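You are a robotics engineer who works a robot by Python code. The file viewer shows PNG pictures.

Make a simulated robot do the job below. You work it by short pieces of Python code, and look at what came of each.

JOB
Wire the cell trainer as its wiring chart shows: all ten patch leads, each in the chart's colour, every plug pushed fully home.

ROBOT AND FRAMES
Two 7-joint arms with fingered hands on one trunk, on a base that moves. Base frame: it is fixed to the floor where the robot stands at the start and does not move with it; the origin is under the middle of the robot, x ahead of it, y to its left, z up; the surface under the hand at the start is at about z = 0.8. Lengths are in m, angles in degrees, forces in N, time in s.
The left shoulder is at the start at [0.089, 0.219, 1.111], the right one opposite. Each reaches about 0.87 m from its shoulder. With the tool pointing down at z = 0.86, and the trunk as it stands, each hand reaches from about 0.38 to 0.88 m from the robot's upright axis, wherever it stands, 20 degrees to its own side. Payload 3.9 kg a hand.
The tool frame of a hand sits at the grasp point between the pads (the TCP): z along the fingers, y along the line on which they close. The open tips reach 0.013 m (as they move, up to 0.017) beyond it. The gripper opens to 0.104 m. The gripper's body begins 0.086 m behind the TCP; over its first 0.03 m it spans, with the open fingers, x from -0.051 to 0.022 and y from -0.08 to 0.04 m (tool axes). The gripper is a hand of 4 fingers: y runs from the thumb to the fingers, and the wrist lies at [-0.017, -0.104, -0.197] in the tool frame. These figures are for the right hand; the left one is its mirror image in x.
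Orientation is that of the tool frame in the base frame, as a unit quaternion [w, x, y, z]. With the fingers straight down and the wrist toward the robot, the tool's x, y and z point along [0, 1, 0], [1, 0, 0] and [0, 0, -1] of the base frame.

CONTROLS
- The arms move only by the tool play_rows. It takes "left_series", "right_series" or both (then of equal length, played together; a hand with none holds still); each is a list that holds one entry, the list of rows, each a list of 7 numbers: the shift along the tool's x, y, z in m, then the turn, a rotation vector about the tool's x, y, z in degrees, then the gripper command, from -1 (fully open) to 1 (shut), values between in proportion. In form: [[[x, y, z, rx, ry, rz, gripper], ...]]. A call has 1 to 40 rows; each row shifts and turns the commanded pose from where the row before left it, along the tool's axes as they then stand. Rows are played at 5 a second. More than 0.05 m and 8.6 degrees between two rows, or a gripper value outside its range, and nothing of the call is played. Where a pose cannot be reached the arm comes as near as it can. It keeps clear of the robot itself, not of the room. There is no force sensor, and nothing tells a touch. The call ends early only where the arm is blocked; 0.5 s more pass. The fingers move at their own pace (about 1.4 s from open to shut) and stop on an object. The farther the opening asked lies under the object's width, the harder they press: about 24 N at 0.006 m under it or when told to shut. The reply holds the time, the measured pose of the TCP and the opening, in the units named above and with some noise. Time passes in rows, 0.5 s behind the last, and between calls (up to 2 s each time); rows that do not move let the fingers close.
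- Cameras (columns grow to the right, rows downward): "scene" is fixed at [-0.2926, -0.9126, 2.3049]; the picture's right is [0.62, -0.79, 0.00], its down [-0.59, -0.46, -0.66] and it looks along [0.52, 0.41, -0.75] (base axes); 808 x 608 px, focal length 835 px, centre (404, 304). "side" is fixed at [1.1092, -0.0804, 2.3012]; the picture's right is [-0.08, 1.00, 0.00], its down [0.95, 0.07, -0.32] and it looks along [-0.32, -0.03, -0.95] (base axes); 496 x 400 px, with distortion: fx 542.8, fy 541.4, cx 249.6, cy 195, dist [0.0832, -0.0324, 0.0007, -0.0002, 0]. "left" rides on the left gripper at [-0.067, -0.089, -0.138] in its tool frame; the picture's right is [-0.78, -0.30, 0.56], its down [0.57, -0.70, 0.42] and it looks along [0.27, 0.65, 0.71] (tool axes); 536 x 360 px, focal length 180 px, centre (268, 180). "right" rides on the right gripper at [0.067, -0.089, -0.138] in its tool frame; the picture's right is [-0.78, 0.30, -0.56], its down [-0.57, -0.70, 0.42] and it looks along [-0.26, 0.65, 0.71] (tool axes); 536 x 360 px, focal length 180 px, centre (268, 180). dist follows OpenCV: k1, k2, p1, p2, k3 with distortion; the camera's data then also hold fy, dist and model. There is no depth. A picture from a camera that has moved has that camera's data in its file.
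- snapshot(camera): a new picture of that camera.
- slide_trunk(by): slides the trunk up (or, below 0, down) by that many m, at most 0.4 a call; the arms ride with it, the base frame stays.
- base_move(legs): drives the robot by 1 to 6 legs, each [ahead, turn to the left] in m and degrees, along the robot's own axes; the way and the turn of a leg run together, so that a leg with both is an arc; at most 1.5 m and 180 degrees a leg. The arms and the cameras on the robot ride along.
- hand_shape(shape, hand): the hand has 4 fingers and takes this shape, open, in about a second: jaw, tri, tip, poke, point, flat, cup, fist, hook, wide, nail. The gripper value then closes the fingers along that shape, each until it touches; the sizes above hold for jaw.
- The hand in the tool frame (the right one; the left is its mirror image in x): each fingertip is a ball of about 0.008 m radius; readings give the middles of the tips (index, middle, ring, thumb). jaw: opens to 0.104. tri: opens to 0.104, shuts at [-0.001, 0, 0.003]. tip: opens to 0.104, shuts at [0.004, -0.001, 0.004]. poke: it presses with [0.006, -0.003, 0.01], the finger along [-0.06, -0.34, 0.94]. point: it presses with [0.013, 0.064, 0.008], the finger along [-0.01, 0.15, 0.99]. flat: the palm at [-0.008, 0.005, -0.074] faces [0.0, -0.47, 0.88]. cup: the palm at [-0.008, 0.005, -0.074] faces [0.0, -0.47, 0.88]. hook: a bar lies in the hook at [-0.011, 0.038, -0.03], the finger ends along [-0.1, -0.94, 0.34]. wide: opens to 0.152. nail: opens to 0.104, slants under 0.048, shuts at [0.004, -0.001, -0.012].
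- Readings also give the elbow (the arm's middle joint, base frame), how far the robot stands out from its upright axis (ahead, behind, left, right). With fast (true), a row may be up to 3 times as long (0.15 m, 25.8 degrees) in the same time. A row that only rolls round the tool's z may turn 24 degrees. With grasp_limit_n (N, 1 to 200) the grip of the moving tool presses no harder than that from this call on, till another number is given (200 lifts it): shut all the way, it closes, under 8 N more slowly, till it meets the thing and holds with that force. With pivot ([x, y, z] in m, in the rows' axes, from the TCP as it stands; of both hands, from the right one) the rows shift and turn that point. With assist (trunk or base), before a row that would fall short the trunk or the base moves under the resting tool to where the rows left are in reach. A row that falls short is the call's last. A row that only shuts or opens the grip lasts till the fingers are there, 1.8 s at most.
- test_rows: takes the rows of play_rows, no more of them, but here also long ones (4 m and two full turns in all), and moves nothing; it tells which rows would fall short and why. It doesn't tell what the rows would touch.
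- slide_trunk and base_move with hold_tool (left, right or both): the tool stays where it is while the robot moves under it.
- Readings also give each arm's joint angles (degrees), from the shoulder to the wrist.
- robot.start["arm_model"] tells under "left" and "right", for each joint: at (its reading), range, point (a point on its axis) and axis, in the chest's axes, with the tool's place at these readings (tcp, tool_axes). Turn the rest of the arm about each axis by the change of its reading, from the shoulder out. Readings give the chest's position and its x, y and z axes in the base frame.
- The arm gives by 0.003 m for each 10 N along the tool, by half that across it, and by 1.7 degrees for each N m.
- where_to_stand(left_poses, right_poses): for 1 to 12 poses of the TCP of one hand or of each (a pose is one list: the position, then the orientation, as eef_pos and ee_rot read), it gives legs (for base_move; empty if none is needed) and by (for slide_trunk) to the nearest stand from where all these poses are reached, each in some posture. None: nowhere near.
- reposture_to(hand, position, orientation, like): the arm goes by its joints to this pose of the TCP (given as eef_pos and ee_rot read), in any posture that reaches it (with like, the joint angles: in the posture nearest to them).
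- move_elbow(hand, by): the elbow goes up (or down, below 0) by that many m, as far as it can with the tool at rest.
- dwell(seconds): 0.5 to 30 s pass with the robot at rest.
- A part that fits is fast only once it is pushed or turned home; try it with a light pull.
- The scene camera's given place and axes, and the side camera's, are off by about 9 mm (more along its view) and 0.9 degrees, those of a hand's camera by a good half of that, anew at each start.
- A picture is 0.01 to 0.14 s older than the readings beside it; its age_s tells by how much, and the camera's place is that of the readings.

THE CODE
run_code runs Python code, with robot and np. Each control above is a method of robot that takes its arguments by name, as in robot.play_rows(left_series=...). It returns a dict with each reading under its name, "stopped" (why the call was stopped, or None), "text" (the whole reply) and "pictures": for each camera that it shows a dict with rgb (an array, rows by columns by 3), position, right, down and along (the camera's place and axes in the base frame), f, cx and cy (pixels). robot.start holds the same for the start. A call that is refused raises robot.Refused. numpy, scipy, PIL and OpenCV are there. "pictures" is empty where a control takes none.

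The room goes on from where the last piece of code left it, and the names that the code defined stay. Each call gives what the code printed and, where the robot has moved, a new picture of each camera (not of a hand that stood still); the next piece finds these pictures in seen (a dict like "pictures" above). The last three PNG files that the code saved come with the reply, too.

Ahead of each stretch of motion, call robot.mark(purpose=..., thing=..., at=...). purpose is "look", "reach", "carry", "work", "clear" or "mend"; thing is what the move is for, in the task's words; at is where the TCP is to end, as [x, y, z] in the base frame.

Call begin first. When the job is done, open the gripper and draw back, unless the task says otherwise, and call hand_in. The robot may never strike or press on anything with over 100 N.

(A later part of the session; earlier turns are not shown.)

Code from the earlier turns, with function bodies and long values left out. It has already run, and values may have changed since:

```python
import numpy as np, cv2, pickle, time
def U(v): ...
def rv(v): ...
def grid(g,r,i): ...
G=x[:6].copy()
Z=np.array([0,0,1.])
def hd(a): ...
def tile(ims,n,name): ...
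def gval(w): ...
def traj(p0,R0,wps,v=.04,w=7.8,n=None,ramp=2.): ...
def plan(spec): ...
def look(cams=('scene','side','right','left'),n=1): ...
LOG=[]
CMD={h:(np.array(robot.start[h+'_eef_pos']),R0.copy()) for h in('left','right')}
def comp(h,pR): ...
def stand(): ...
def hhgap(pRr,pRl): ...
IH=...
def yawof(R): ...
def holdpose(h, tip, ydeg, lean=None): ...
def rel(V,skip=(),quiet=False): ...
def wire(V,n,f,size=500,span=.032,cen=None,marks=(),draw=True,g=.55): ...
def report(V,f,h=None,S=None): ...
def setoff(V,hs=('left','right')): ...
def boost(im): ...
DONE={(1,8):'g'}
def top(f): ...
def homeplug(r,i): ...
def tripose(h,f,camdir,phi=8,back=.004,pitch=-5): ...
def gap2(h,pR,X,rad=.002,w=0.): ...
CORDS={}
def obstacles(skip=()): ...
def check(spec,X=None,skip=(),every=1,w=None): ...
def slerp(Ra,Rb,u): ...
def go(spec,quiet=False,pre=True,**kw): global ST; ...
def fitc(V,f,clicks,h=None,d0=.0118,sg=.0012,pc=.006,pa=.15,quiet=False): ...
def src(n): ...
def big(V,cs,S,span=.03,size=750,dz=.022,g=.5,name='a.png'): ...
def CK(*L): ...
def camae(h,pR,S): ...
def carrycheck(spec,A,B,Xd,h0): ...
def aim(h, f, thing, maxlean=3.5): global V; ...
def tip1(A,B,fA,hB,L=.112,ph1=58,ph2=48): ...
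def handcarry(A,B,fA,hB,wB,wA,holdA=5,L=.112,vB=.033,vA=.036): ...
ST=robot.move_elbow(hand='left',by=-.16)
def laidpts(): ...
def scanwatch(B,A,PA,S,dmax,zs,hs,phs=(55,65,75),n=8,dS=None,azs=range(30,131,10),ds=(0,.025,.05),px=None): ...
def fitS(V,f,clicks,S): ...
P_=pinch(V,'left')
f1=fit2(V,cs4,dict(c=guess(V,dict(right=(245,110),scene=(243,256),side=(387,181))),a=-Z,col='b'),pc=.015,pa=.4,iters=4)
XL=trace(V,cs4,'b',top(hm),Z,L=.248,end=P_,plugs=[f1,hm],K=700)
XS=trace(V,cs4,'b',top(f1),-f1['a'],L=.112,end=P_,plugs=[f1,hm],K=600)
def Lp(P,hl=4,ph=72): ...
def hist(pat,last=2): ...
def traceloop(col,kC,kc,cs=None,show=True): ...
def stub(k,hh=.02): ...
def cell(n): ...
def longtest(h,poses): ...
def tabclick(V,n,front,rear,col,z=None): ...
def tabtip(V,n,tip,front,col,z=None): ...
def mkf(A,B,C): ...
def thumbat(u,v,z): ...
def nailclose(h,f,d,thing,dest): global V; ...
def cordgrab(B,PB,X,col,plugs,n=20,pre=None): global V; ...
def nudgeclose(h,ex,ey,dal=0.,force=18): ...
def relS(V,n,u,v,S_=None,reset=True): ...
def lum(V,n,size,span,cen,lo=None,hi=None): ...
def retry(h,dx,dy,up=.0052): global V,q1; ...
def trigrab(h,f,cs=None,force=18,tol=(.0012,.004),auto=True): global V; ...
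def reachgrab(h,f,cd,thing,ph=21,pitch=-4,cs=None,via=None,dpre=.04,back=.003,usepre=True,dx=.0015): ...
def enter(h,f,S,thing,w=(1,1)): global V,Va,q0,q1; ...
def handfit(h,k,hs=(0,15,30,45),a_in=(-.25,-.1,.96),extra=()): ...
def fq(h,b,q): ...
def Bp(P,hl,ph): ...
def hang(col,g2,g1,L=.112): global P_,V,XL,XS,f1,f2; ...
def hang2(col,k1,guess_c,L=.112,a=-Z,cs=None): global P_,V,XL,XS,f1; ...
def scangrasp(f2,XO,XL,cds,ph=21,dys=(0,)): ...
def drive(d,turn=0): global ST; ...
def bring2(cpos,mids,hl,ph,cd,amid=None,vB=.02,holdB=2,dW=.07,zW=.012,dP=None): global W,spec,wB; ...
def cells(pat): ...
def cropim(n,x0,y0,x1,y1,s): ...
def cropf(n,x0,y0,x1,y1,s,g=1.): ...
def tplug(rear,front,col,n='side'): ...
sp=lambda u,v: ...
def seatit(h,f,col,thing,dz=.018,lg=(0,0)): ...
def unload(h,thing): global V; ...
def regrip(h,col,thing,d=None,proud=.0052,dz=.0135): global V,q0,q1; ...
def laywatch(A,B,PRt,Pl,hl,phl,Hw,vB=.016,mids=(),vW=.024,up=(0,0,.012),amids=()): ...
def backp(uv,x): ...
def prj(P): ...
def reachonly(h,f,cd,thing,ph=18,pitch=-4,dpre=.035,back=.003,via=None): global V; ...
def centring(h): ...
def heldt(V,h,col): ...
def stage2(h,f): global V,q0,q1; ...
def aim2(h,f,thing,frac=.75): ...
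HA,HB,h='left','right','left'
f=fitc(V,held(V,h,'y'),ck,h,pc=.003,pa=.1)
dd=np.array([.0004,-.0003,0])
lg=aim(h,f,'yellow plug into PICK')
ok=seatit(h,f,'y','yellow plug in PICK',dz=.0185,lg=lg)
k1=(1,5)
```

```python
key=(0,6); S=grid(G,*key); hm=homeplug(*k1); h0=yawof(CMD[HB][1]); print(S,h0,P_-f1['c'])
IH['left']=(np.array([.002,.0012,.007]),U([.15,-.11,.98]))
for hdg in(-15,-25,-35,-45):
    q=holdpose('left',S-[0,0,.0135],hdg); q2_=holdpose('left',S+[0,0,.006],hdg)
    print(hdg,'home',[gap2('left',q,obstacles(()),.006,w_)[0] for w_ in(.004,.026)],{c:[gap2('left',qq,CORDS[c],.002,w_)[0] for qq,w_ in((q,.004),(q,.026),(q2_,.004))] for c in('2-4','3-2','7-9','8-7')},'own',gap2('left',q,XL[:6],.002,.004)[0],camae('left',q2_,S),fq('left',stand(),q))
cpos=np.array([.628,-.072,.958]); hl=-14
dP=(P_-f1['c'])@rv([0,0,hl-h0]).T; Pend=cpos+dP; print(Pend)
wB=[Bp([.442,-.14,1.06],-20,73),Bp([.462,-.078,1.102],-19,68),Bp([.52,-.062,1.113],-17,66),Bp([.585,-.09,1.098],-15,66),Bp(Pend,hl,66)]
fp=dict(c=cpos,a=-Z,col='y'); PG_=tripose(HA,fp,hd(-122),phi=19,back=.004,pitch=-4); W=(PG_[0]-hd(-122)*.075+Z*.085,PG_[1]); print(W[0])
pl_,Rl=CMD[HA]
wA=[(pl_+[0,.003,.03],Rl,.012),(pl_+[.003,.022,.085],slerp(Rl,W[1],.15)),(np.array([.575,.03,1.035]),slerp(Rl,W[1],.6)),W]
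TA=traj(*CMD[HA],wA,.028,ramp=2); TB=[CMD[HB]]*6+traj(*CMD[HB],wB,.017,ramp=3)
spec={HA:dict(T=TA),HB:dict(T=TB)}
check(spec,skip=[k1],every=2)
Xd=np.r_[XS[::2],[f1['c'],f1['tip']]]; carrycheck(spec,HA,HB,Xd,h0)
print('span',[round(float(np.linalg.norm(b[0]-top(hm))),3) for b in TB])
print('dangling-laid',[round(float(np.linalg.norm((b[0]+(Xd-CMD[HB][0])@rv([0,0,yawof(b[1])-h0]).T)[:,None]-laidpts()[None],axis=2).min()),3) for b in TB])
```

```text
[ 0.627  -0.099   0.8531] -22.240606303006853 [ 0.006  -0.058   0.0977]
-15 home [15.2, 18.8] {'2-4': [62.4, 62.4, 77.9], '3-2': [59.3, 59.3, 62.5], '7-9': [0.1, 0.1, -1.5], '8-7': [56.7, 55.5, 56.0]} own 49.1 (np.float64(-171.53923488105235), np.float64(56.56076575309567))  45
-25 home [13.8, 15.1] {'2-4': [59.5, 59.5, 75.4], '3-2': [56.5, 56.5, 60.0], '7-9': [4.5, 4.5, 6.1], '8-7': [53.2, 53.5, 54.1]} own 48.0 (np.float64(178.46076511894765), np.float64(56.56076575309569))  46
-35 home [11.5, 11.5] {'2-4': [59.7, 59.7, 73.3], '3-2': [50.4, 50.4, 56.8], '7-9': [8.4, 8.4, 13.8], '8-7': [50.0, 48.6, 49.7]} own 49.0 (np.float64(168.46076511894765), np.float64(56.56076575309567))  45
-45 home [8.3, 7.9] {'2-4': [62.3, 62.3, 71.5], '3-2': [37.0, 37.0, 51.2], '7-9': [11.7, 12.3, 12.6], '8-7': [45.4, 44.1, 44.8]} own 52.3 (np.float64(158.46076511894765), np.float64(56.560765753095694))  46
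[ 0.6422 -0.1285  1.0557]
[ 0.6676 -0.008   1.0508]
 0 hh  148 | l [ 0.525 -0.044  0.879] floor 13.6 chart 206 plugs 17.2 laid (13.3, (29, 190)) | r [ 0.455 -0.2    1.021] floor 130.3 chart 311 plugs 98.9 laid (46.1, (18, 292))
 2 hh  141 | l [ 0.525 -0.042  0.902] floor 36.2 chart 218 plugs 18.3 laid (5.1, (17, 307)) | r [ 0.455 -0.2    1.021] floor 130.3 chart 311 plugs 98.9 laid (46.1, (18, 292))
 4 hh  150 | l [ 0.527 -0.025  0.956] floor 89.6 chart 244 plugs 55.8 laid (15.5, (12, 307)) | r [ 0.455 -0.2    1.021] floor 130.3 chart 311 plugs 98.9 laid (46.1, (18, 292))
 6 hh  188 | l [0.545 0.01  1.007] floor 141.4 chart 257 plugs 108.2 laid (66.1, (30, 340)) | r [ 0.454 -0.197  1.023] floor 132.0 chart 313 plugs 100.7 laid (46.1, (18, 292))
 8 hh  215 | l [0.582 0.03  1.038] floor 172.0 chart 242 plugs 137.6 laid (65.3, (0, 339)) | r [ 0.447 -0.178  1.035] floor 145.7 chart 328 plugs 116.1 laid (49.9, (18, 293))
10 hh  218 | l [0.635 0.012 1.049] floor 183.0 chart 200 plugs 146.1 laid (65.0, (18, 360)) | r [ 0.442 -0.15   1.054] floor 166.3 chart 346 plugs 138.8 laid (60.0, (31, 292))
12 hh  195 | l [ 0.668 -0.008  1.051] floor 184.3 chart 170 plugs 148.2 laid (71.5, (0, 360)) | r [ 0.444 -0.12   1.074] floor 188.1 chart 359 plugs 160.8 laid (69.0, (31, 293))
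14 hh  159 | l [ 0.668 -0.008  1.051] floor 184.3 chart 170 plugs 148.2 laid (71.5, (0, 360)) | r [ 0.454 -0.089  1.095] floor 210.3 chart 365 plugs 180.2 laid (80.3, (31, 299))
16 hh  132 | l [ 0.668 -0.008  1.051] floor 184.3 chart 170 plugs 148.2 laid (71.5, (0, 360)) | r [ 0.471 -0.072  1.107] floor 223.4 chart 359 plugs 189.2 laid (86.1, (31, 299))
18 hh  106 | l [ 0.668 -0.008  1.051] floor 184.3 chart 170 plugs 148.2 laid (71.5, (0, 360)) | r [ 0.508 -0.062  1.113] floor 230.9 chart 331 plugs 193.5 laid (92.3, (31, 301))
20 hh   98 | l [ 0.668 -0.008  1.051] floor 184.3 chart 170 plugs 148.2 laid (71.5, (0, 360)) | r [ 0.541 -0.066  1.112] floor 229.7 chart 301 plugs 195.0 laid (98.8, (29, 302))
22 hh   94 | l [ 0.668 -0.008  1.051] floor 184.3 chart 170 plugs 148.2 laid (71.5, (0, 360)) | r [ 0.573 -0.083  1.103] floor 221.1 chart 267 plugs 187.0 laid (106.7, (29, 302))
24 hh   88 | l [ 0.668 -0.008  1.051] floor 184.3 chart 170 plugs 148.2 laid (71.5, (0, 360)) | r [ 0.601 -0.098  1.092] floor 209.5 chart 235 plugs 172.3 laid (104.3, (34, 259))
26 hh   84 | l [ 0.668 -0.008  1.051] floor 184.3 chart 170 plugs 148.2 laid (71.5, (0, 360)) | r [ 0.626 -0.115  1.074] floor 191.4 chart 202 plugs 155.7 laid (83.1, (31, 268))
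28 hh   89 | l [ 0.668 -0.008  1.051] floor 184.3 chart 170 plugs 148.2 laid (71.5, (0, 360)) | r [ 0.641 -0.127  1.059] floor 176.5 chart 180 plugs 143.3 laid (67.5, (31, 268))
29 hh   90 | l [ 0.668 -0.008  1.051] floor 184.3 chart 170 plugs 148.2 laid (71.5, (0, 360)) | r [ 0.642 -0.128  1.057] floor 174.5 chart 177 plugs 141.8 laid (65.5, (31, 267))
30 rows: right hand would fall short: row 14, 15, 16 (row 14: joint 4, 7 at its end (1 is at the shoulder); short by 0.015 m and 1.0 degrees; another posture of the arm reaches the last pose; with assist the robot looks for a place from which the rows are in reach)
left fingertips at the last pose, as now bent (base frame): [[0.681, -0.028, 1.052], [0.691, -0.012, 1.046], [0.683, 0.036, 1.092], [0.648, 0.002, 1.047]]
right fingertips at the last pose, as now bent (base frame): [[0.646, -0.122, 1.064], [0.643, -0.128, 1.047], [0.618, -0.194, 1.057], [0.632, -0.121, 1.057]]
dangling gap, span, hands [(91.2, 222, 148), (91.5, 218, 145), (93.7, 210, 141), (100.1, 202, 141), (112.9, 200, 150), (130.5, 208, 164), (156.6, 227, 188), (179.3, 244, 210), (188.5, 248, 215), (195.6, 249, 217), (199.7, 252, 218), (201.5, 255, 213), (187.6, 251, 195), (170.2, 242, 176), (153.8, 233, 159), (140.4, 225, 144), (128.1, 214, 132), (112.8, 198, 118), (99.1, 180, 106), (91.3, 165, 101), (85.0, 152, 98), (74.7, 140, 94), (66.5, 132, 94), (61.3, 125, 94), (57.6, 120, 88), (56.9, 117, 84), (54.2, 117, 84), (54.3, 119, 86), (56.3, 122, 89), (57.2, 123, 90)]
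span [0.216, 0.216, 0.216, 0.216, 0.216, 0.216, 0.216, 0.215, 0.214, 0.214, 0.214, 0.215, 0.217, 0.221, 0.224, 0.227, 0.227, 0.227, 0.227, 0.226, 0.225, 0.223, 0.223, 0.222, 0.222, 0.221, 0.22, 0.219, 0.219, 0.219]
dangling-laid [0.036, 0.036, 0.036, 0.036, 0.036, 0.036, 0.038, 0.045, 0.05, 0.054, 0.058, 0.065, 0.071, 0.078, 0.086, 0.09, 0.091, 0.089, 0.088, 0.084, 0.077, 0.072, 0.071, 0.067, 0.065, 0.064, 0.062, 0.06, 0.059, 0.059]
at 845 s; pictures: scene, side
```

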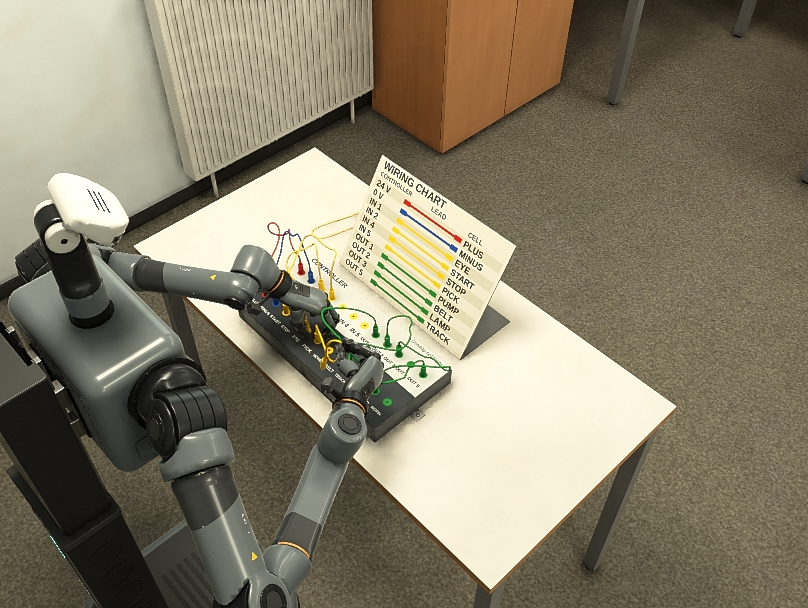

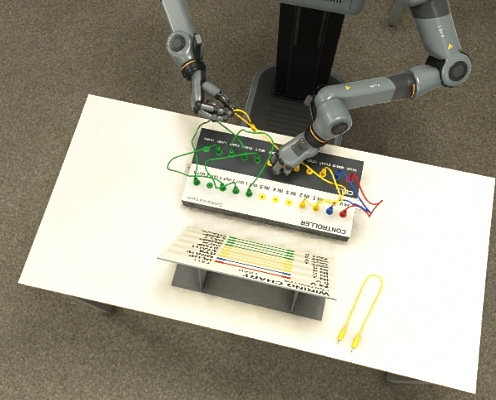

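```python
hl=-10; dP=(P_-f1['c'])@rv([0,0,hl-h0]).T; Pend=cpos+dP; print(Pend)
wB=[Bp([.449,-.15,1.055],-13,72),Bp([.476,-.086,1.103],-2,65),Bp([.525,-.066,1.113],0,63),Bp([.585,-.09,1.098],-5,64),Bp(Pend,hl,66)]
W=(PG_[0]-hd(-122)*.068+Z*.058,PG_[1]); print(W[0])
wA=[(pl_+[0,.003,.03],Rl,.012),(pl_+[.003,.022,.085],slerp(Rl,W[1],.15)),(np.array([.58,.02,1.022]),slerp(Rl,W[1],.6)),W]
TA=traj(*CMD[HA],wA,.026,ramp=2); TB=[CMD[HB]]*5+traj(*CMD[HB],wB,.017,ramp=3)
spec={HA:dict(T=TA),HB:dict(T=TB)}
check(spec,skip=[k1],every=3)
carrycheck(spec,HA,HB,Xd,h0)
print('span',[round(float(np.linalg.norm(b[0]-top(hm))),3) for b in TB])
print('dangling-laid',[round(float(np.linalg.norm((b[0]+(Xd-CMD[HB][0])@rv([0,0,yawof(b[1])-h0]).T)[:,None]-laidpts()[None],axis=2).min()),3) for b in TB])
print('long-green',[round(float(np.linalg.norm(np.linspace(top(hm)+[0,0,.02],b[0],30)[:,None]-CORDS['7-9'][None],axis=2).min()),3) for b in TB])
```

```text
[ 0.6461 -0.1274  1.0557]
[ 0.6639 -0.014   1.0238]
 0 hh  148 | l [ 0.525 -0.044  0.88 ] floor 13.9 chart 206 plugs 17.2 laid (13.4, (29, 190)) | r [ 0.455 -0.2    1.021] floor 130.3 chart 311 plugs 98.9 laid (46.1, (18, 292))
 3 hh  140 | l [ 0.525 -0.038  0.922] floor 56.5 chart 228 plugs 28.9 laid (5.7, (14, 308)) | r [ 0.455 -0.2    1.021] floor 130.3 chart 311 plugs 98.9 laid (46.1, (18, 292))
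 6 hh  174 | l [0.545 0.002 0.999] floor 132.8 chart 252 plugs 97.9 laid (57.7, (9, 307)) | r [ 0.452 -0.19   1.028] floor 137.7 chart 317 plugs 106.1 laid (46.4, (18, 292))
 9 hh  200 | l [0.609 0.015 1.023] floor 157.4 chart 210 plugs 120.4 laid (52.5, (18, 361)) | r [ 0.449 -0.15   1.056] floor 169.2 chart 337 plugs 137.7 laid (57.7, (31, 293))
12 hh  147 | l [ 0.664 -0.014  1.024] floor 157.3 chart 159 plugs 121.9 laid (52.0, (0, 361)) | r [ 0.461 -0.107  1.089] floor 205.9 chart 346 plugs 171.1 laid (76.4, (31, 298))
15 hh  100 | l [ 0.664 -0.014  1.024] floor 157.3 chart 159 plugs 121.9 laid (52.0, (0, 361)) | r [ 0.491 -0.075  1.109] floor 228.3 chart 332 plugs 190.8 laid (90.6, (31, 301))
18 hh   79 | l [ 0.664 -0.014  1.024] floor 157.3 chart 159 plugs 121.9 laid (52.0, (0, 361)) | r [ 0.542 -0.069  1.112] floor 232.1 chart 291 plugs 199.9 laid (105.8, (29, 302))
21 hh   90 | l [ 0.664 -0.014  1.024] floor 157.3 chart 159 plugs 121.9 laid (52.0, (0, 361)) | r [ 0.589 -0.091  1.097] floor 216.7 chart 243 plugs 179.5 laid (111.6, (2, 305))
24 hh   77 | l [ 0.664 -0.014  1.024] floor 157.3 chart 159 plugs 121.9 laid (52.0, (0, 361)) | r [ 0.629 -0.114  1.073] floor 191.3 chart 196 plugs 156.9 laid (84.4, (31, 268))
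27 hh   79 | l [ 0.664 -0.014  1.024] floor 157.3 chart 159 plugs 121.9 laid (52.0, (0, 361)) | r [ 0.646 -0.127  1.057] floor 174.5 chart 172 plugs 143.3 laid (67.5, (30, 268))
28 rows: every row is in reach
dangling gap, span, hands [(91.2, 222, 148), (91.6, 217, 145), (93.6, 210, 141), (99.3, 202, 140), (111.1, 199, 148), (123.8, 203, 157), (144.0, 215, 174), (163.1, 226, 191), (173.7, 230, 196), (178.9, 232, 200), (175.6, 235, 188), (161.2, 237, 167), (146.0, 232, 147), (130.4, 224, 130), (117.4, 215, 115), (101.7, 202, 100), (85.1, 187, 85), (73.5, 173, 78), (69.3, 160, 79), (72.3, 148, 88), (69.0, 139, 90), (60.7, 131, 90), (54.5, 124, 85), (50.9, 120, 80), (49.5, 117, 77), (44.9, 117, 77), (44.2, 119, 79), (44.4, 119, 79)]
span [0.216, 0.216, 0.216, 0.216, 0.216, 0.216, 0.215, 0.213, 0.212, 0.213, 0.214, 0.217, 0.221, 0.224, 0.226, 0.226, 0.226, 0.226, 0.225, 0.224, 0.223, 0.222, 0.222, 0.221, 0.221, 0.221, 0.221, 0.221]
dangling-laid [0.036, 0.036, 0.036, 0.036, 0.036, 0.038, 0.045, 0.05, 0.053, 0.058, 0.065, 0.071, 0.077, 0.082, 0.084, 0.084, 0.083, 0.08, 0.074, 0.068, 0.063, 0.06, 0.059, 0.059, 0.059, 0.059, 0.059, 0.059]
long-green [0.008, 0.008, 0.008, 0.008, 0.008, 0.009, 0.01, 0.011, 0.01, 0.012, 0.013, 0.015, 0.017, 0.02, 0.021, 0.024, 0.025, 0.027, 0.026, 0.025, 0.023, 0.022, 0.021, 0.02, 0.019, 0.018, 0.017, 0.017]
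at 845 s; pictures: scene, side
```

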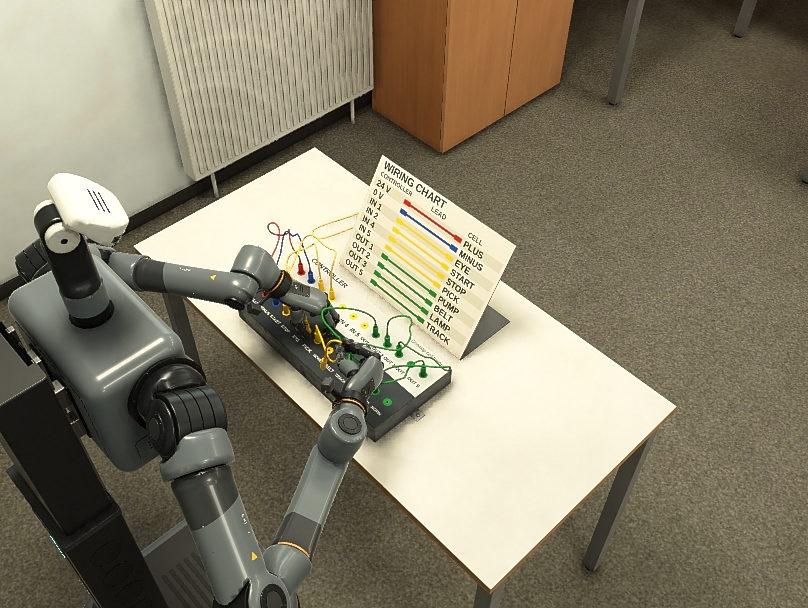

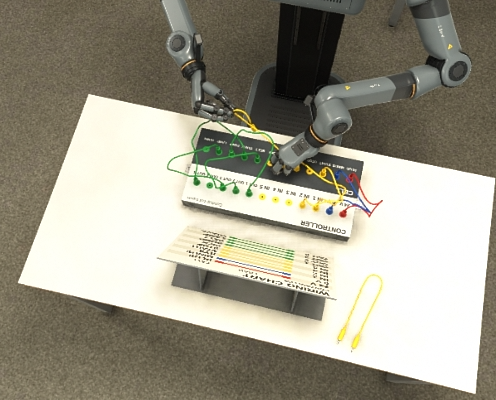

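```python
robot.mark(purpose='carry',thing='yellow lead, second plug to IN 5',at=[float(x) for x in wB[-1][0]])
go(spec); V=look(n=1); V=look(n=2); hang2('y',k1,cpos+[0,-.004,0],cs=['left','right','side'])
```

```text
28 rows, clock 851.2
  left [ 0.6644 -0.015   1.0223] err [ 0.5 -1.  -1.5] w 0.0262 q [38, 42, -31, 108, 55, -67, 33]
  right [ 0.6459 -0.1249  1.0589] err [-0.3  2.1  2.2] w 0.0001 q [47, 66, -67, 107, 4, -5, 144]
c [ 0.6329 -0.0751  0.95  ] lean(deg x,y) [-4.4  8.7] sd [0.29 0.31 0.36] rms 0.07
pinch [ 0.647  -0.123   1.0559]
[[0.529, -0.046, 0.888], [0.527, -0.051, 0.92], [0.536, -0.065, 0.946], [0.553, -0.083, 0.966], [0.569, -0.105, 0.983], [0.587, -0.128, 0.994], [0.61, -0.136, 1.014], [0.631, -0.126, 1.035]]
[[0.635, -0.078, 0.971], [0.636, -0.082, 0.995], [0.635, -0.086, 1.019], [0.636, -0.093, 1.041], [0.641, -0.108, 1.059]]
at 852 s; pictures: scene, right, left, side, a.png
```

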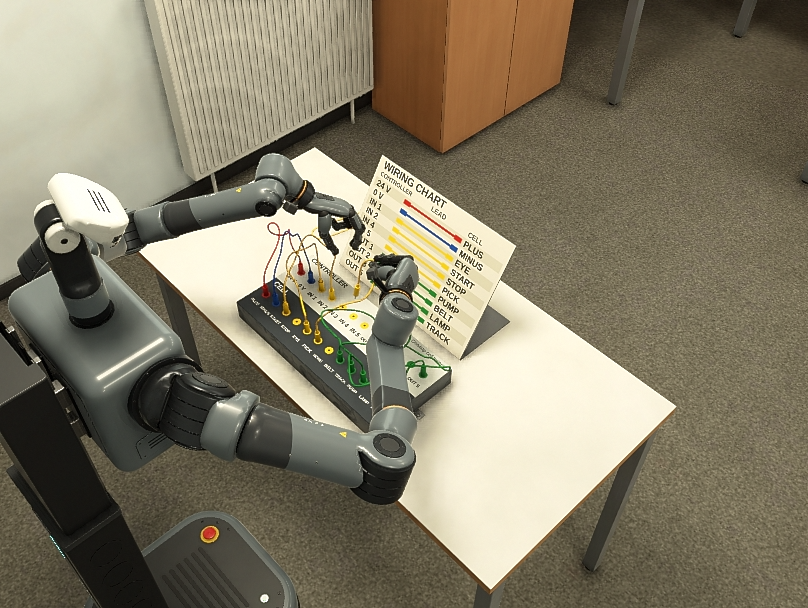

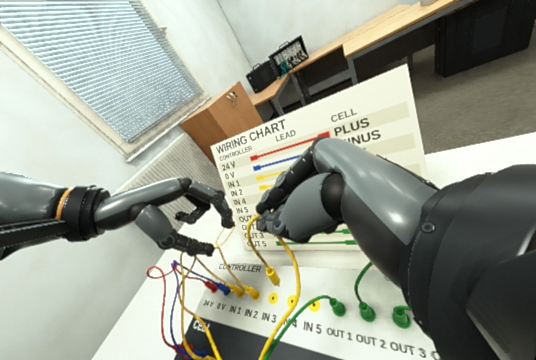

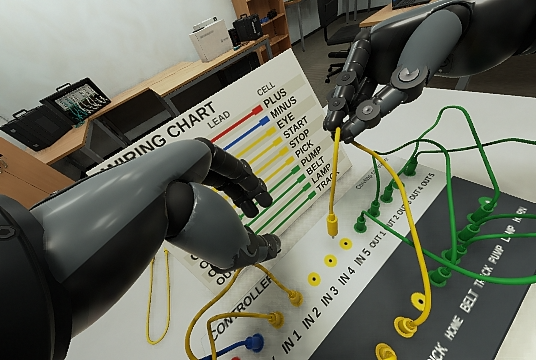

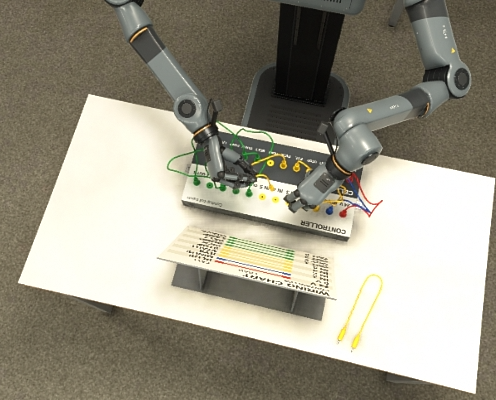

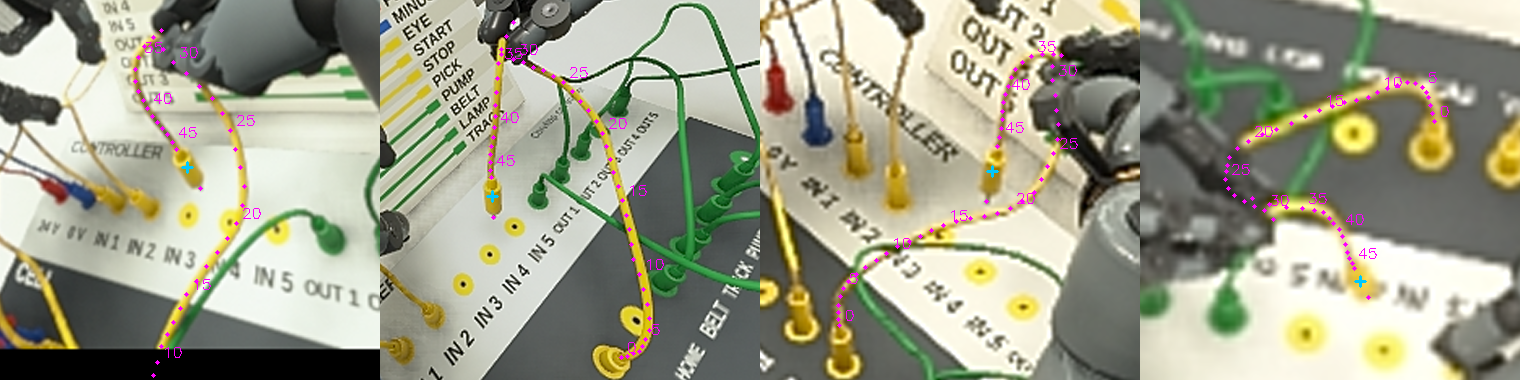

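```python
for cd in(-112,-122,-132):
    PG_=tripose('left',f1,hd(cd),phi=17,back=.003,pitch=-4); pre=(PG_[0]-hd(cd)*.035+Z*.005,PG_[1])
    pp=plan({'left':dict(wps=[comp('left',pre),comp('left',PG_)+(.013,)],v=.028)})['left'][0]
    print(cd,round(yawof(PG_[1])),'laid',min(gap2('left',q,laidpts(),.003,.03)[0] for q in pp),'long',min(gap2('left',q,XL,.002,.03)[0] for q in pp),'short',min(gap2('left',q,XS,.002,.03)[0] for q in pp),'hands',min(hhgap(CMD['right'],q)[0] for q in pp))
    if cd==-122: okk=min(gap2('left',q,laidpts(),.003,.03)[0] for q in pp)>3 and min(gap2('left',q,XS,.002,.03)[0] for q in pp)>2
if okk: reachonly('left',f1,-122,'second yellow plug',ph=17)
```

```text
-112 -21 laid 27.4 long 22.2 short 7.2 hands 0.029
-122 -31 laid 31.8 long 20.1 short 7.0 hands 0.027
-132 -41 laid 38.7 long 17.9 short 6.7 hands 0.024
laid 31.8 hands 0.027
c [ 0.6329 -0.0751  0.95  ] lean(deg x,y) [-4.4  8.7] sd [0.29 0.31 0.36] rms 0.07
   in hand c [ 2.8 -0.6  8.2] a [ 0.289 -0.07   0.955] tips along [-9.1 -3.8 -3.7] dist [25.  24.5 24. ]
axis off centre mm [ 0.5 -0.2] tips along -4.7
at 854 s; pictures: scene, left, side, a.png, b.png
```

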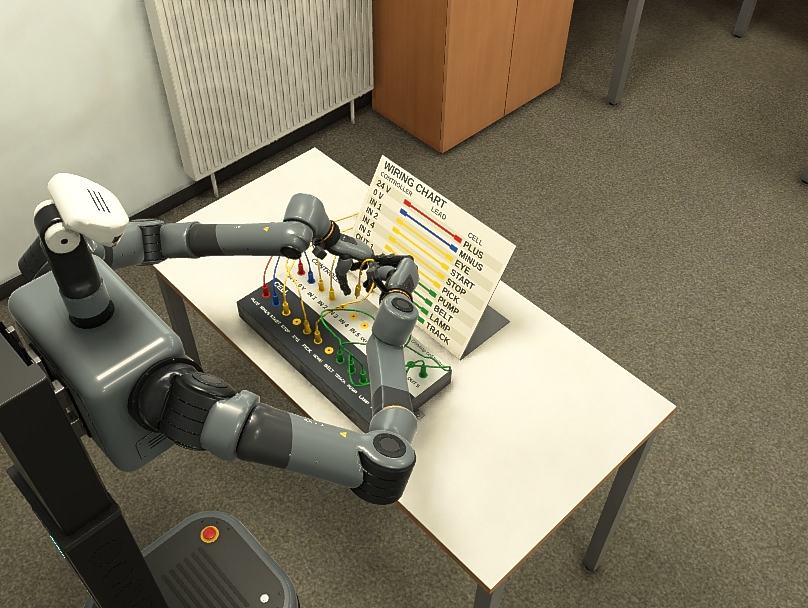

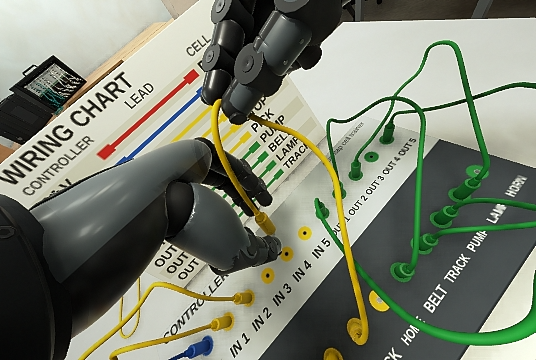

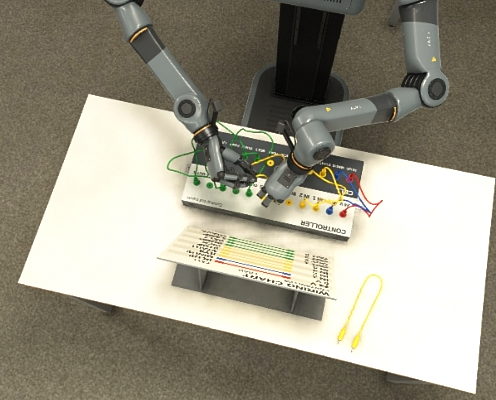

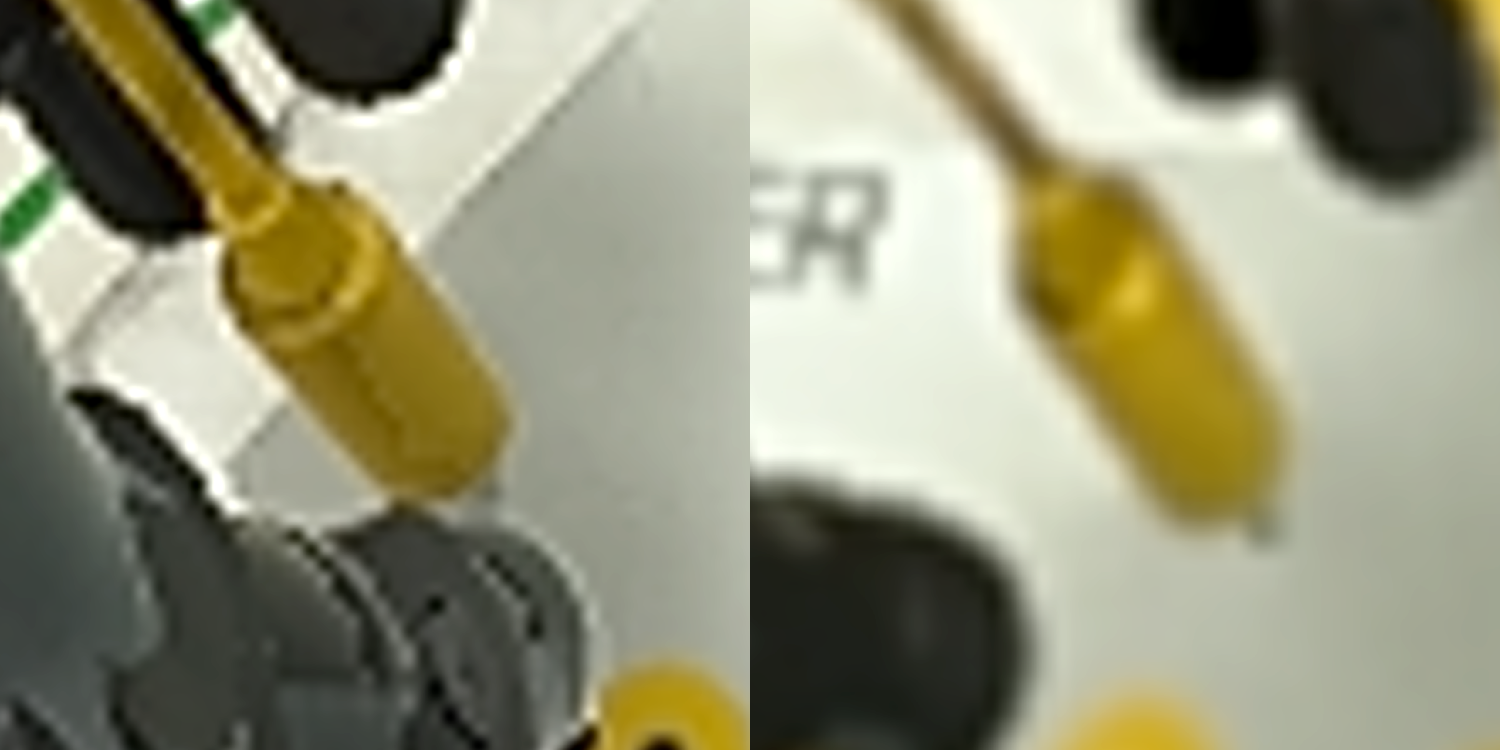

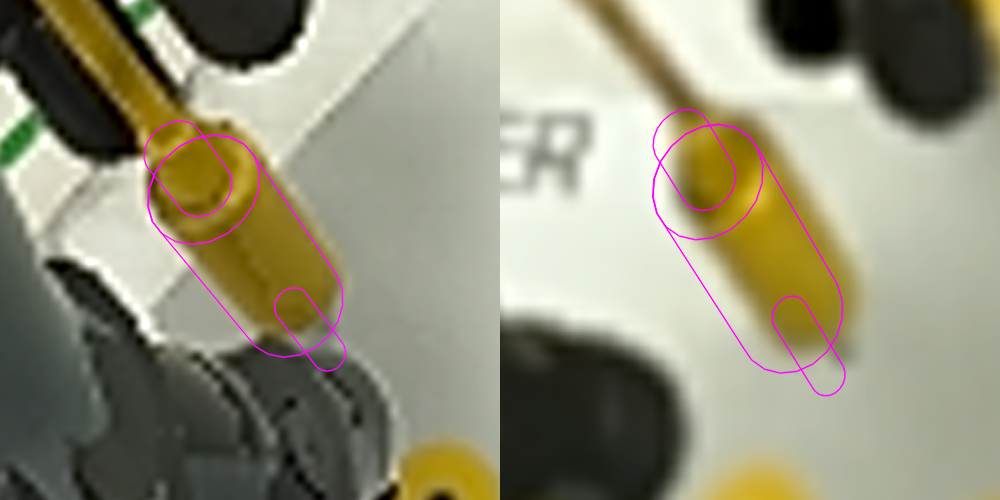

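```python
ck=CK(('left','ring',240,310,.6),('left','ring',290,332,.4),('left','ring',352,280,.4),('left','ring',368,235,.4),('left','ring',338,198,.6),('left','top',245,190,.6),('left','edge',320,420,.5),('left','edge',462,335,.5),('left','fring',505,440,.5),('left','fring',440,498,.6),('left','tip',485,495,1.),
      ('right','ring',1140,278,.6),('right','ring',1085,322,.7),('right','edge',1105,420,.6),('right','edge',1225,320,.6),('right','fring',1215,522,.6),('right','fring',1280,460,.6),('right','tip',1262,528,.7),('right','top',1048,190,.9))
fg=fitc(V,f1,ck,None,pc=.004,pa=.15); report(V,fg,h); e,al=centring(h)
tile([boost(wire(V,n_,fg,500,.026,cen=f1['c'],g=.8)) for n_ in('left','right')],2,'b.png'); print(V['left'].get('dt'),V['right'].get('dt'))
```

```text
residuals [('l', 'ring', [-0.1]), ('l', 'ring', [0.4]), ('l', 'ring', [-0.2]), ('l', 'ring', [0.1]), ('l', 'ring', [-0.3]), ('l', 'top', [0.3, 0.5]), ('l', 'edge', [-0.2]), ('l', 'edge', [-0.1]), ('l', 'fring', [0.3]), ('l', 'fring', [-0.0]), ('l', 'tip', [0.2, 0.2]), ('r', 'ring', [0.1]), ('r', 'ring', [0.3]), ('r', 'edge', [-0.5]), ('r', 'edge', [-0.4]), ('r', 'fring', [-0.1]), ('r', 'fring', [-0.0]), ('r', 'tip', [0.3, 0.3]), ('r', 'top', [-0.3, -0.6])]
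c [ 0.635  -0.0763  0.9494] lean(deg x,y) [-4.3  7.8] sd [0.57 0.5  0.88] rms 0.45
   in hand c [2.9 1.9 8.6] a [ 0.277 -0.06   0.959] tips along [-9.  -3.9 -4.1] dist [22.8 22.2 26.5]
axis off centre mm [0.5 2.2] tips along -5.1
[ 0.0013 -0.0012 -0.0016] [-0.     -0.0014 -0.0007]
at 854 s; pictures: b.png
```

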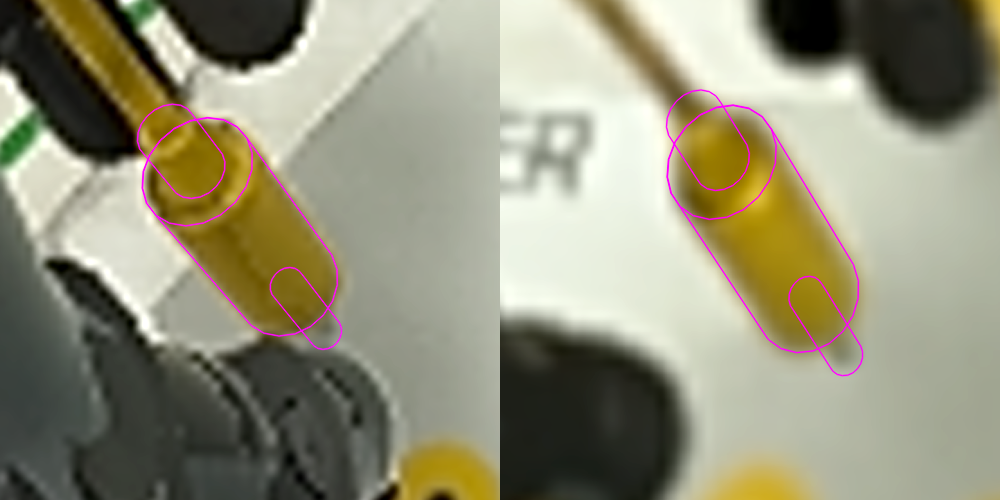

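```python
tp=nudgeclose(h,.0002,.0016,.0019)
V=rel(look(n=1),quiet=True); V=rel(look(n=6),quiet=True); setoff(V); big(V,['left','right'],fg['c'],span=.026,dz=0,g=.8)
IH['left']=(np.array([.002,.001,.0068]),U([.17,-.11,.98]))
PRt=holdpose('left',S+[0,0,.007],-38); print(camae('left',PRt,S))
res=scanwatch('right','left',PRt,S,.19,(.95,.97,.99,1.01,1.03),range(-30,51,10),n=10,ds=(0,.025,.05,.075,.1),azs=range(30,141,10),phs=(55,65,75,85))
```

```text
closed [[-8.0, 14.4, 3.9], [11.2, 0.8, 1.1], [1.2, -6.0, 2.5]]
(np.float64(164.10819102677567), np.float64(57.12290295988202))
[0.703, -0.231, 0.95] 10 85 gap 0.098 az -89 daz 107 el 33 los 0.016 0.001 0.1 px [246.0, 307.0] short 99 99 laid 36.9
[0.688, -0.268, 0.95] 10 85 gap 0.129 az -92 daz 104 el 30 los 0.018 -0.001 0.1 px [239.0, 291.0] short 99 99 laid 42.9
[0.69, -0.208, 0.95] 10 85 gap 0.071 az -92 daz 104 el 35 los 0.015 -0.001 0.1 px [258.0, 301.0] short 99 99 laid 12.2
[0.708, -0.195, 0.95] 10 85 gap 0.067 az -88 daz 108 el 36 los 0.014 -0.0 0.1 px [258.0, 318.0] short 99 99 laid 11.1
[0.703, -0.231, 0.95] 0 85 gap 0.095 az -94 daz 102 el 34 los 0.015 -0.002 0.1 px [244.0, 329.0] short 99 99 laid 9.6
[0.686, -0.26, 0.97] 10 85 gap 0.125 az -92 daz 104 el 33 los 0.016 -0.001 0.1 px [251.0, 295.0] short 99 99 laid 41.0
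[0.699, -0.223, 0.97] 10 85 gap 0.094 az -90 daz 106 el 36 los 0.014 0.0 0.1 px [260.0, 310.0] short 99 99 laid 27.0
[0.717, -0.255, 0.95] 0 75 gap 0.121 az -91 daz 105 el 36 los 0.014 -0.001 0.1 px [210.0, 330.0] short 99 99 laid 34.0
[0.688, -0.268, 0.95] 10 75 gap 0.129 az -92 daz 104 el 34 los 0.015 -0.001 0.1 px [220.0, 283.0] short 99 99 laid 45.1
[0.719, -0.209, 0.97] 10 85 gap 0.09 az -85 daz 111 el 38 los 0.013 0.001 0.1 px [260.0, 330.0] short 99 99 laid 28.5
at 856 s; pictures: scene, left, side, a.png
```

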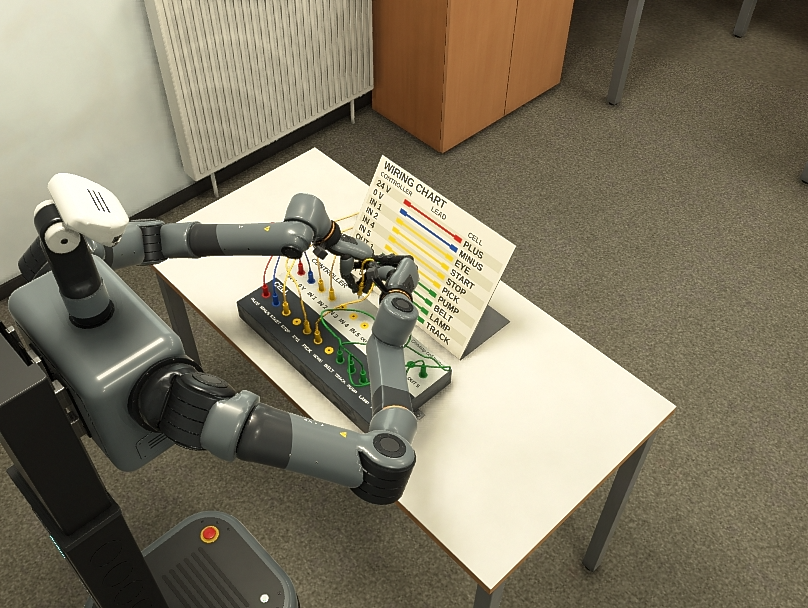

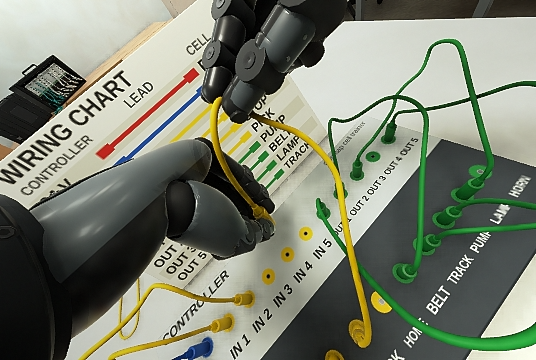

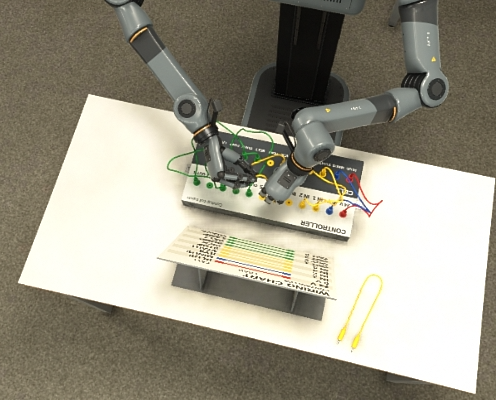

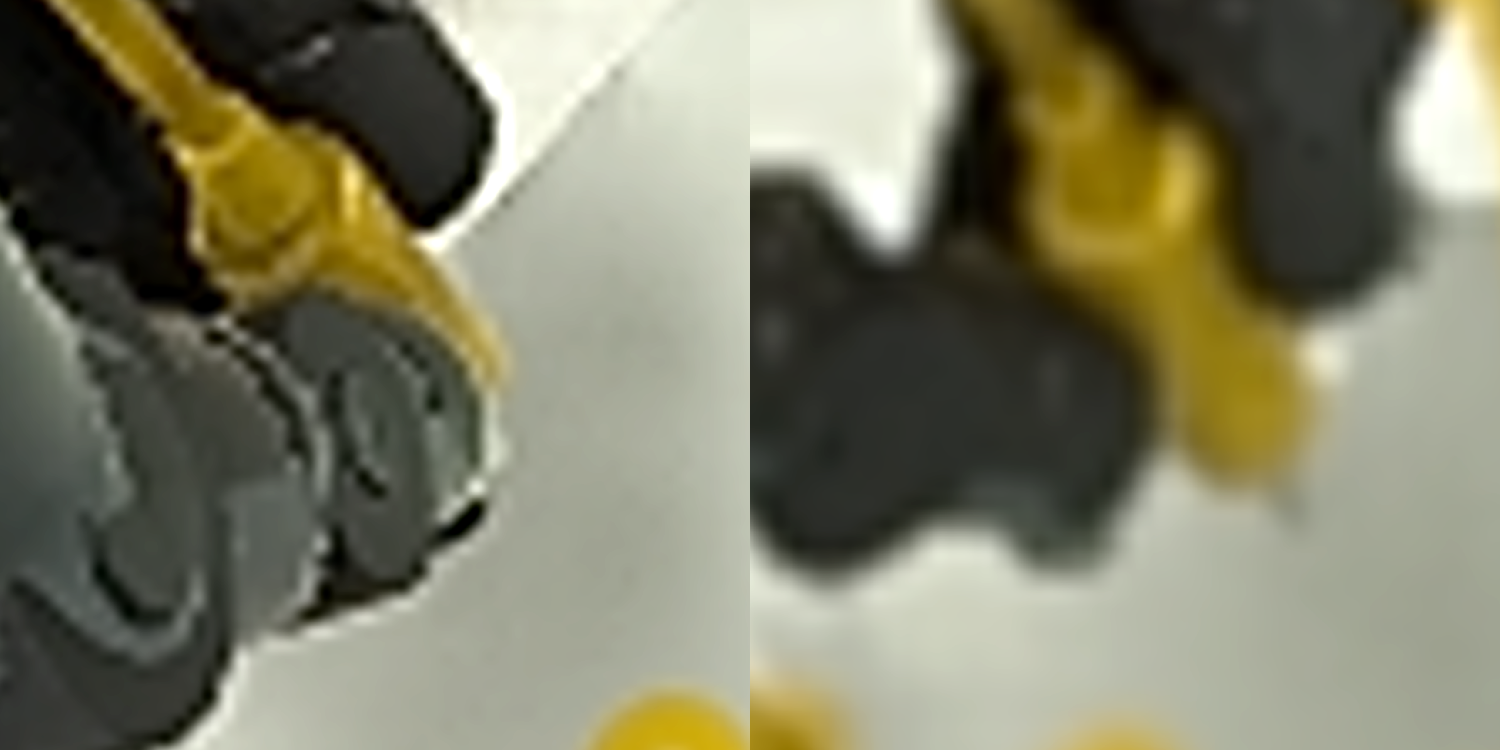

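```python
ck=CK(('left','ring',212,262,.6),('left','ring',268,280,.4),('left','ring',325,232,.5),('left','ring',350,185,.4),('left','ring',322,142,.6),('left','top',208,125,.6),('left','edge',440,265,.5),('left','edge',490,330,.5),('left','fring',503,375,.7),
      ('right','ring',1042,195,.5),('right','ring',1100,248,.5),('right','ring',1180,185,.5),('right','top',1072,88,.7),('right','fring',1245,485,.6),('right','fring',1305,420,.6),('right','tip',1290,508,.8))
IH0=IH['left']; f=fitc(V,fg,ck,None,pc=.005,pa=.2); report(V,f,h)
V=rel(look(n=10),quiet=True); V=rel(look(n=10),quiet=True); V=rel(look(n=6),quiet=True)
tile([boost(wire(V,n_,f,750,.026,cen=fg['c'],g=.8)) for n_ in('left','right')],2,'b.png')
for L in LOG[::1]:
    if L.get('left_shape')=='tri' and 0.0005<L['left_width']<.012 and L['left_eef_pos'][2]<.88: print(L['clock'],np.round(np.array(L['left_fingertips'])[[0,1,3]]*1e3,1).tolist())
```

```text
residuals [('l', 'ring', [0.4]), ('l', 'ring', [0.8]), ('l', 'ring', [0.1]), ('l', 'ring', [0.5]), ('l', 'ring', [0.1]), ('l', 'top', [0.8, 0.9]), ('l', 'edge', [0.2]), ('l', 'edge', [0.1]), ('l', 'fring', [0.1]), ('r', 'ring', [-0.1]), ('r', 'ring', [-0.1]), ('r', 'ring', [0.1]), ('r', 'top', [-0.2, 1.0]), ('r', 'fring', [-0.2]), ('r', 'fring', [-0.2]), ('r', 'tip', [0.3, 0.6])]
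c [ 0.6396 -0.0798  0.9496] lean(deg x,y) [-8.4  6.7] sd [0.87 0.56 0.83] rms 0.77
   in hand c [0.8 6.2 7. ] a [ 0.225 -0.112  0.968] tips along [-5.9 -2.7 -2.9] dist [11.  12.8 12.7]
114.1 [[-7.5, 4.4, 4.3], [11.0, 7.8, 2.8], [0.3, -9.9, 2.7]]
550.1 [[-6.8, 6.4, 2.8], [11.2, 8.6, 3.6], [0.5, -12.2, 2.2]]
551.1 [[-6.6, 6.1, 3.9], [11.2, 8.6, 3.6], [-0.7, -11.9, 3.1]]
569.0 [[-7.8, 11.4, 4.3], [10.8, 10.3, 4.1], [-1.6, -7.7, 1.2]]
574.1 [[-7.6, 9.2, 3.8], [10.8, 7.9, 3.7], [-0.3, -10.9, 2.2]]
575.2 [[-7.6, 9.2, 3.8], [10.8, 7.9, 3.7], [0.4, -9.8, 2.3]]
576.3 [[-6.8, 8.2, 4.1], [10.8, 7.9, 3.7], [-0.2, -11.3, 1.5]]
842.6 [[-6.8, 8.6, 3.8], [11.1, 6.1, 3.6], [0.2, -11.1, 2.7]]
843.6 [[-6.8, 8.6, 3.8], [11.4, 6.4, 3.7], [0.2, -11.1, 2.7]]
at 856 s; pictures: b.png
```

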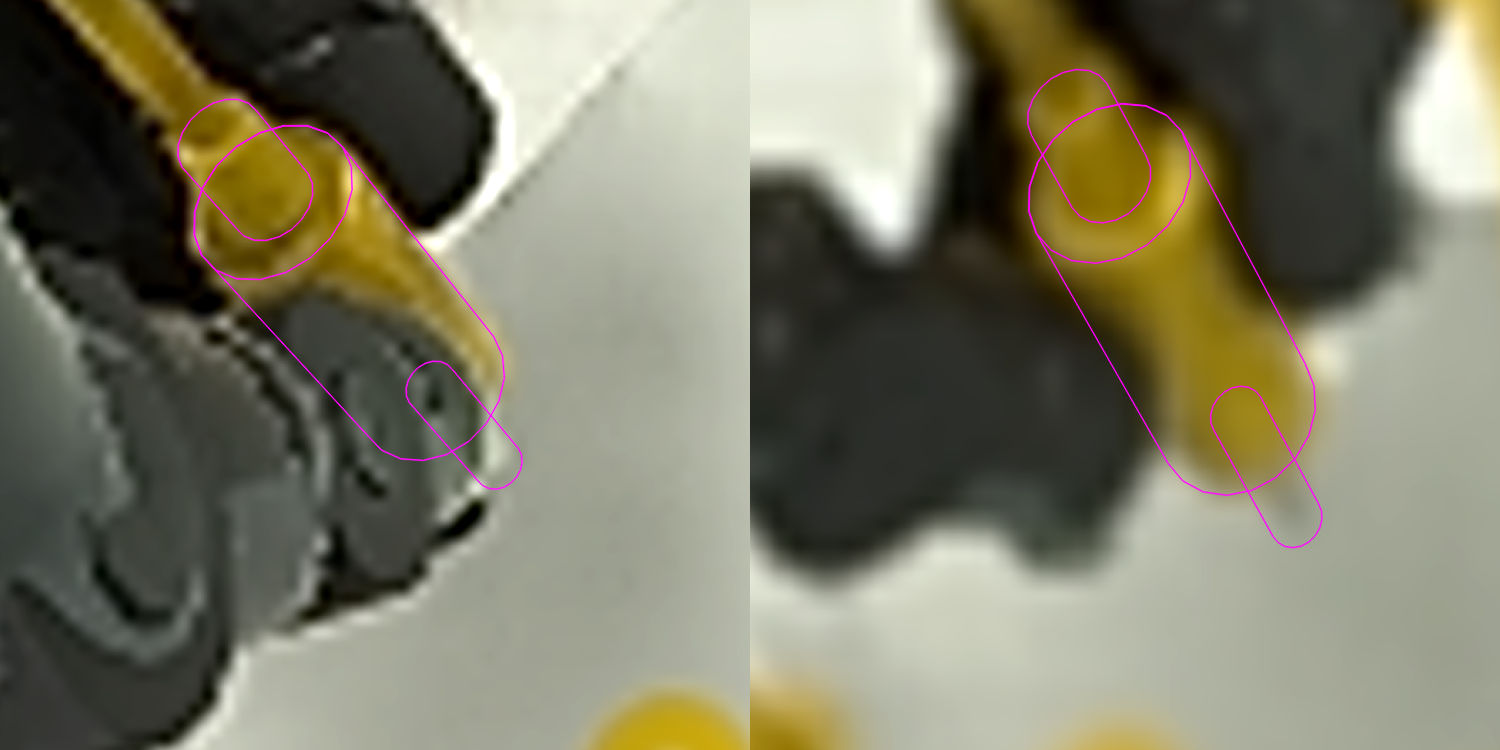

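```python
robot.mark(purpose='mend',thing='second yellow plug: grip it centred',at=[float(x) for x in CMD[h][0]])
p,R=CMD[h]; T=[(p,R)]*2+traj(p,R,[(p+R@np.array([-.0012,.0015,0]),R)],n=2,ramp=1)
go({h:dict(T=T,gs=[gval(.026)])},quiet=True)
V=rel(look(n=2),quiet=True); V=rel(look(n=3),quiet=True); V=rel(look(n=6),quiet=True); setoff(V); report(V,fg,h); centring(h)
print(np.round(np.array(ST[h+'_fingertips'])[[0,1,3]]*1e3,1).tolist())
big(V,['left','right'],fg['c'],span=.026,dz=0,g=.8); tile([boost(wire(V,n_,fg,500,.026,cen=fg['c'],g=.8)) for n_ in('left','right')],2,'b.png')
```

```text
c [ 0.635  -0.0763  0.9494] lean(deg x,y) [-4.3  7.8] sd [0.57 0.5  0.88] rms 0.45
   in hand c [ 2.9 -0.4  7. ] a [ 0.277 -0.06   0.959] tips along [-7.3 -1.9 -3.5] dist [23.2 22.  21.2]
axis off centre mm [ 1.  -0.2] tips along -3.4
[[-9.7, 20.2, 4.3], [10.6, 20.1, 4.0], [-0.1, -21.2, 2.9]]
at 858 s; pictures: scene, left, side, a.png, b.png
```

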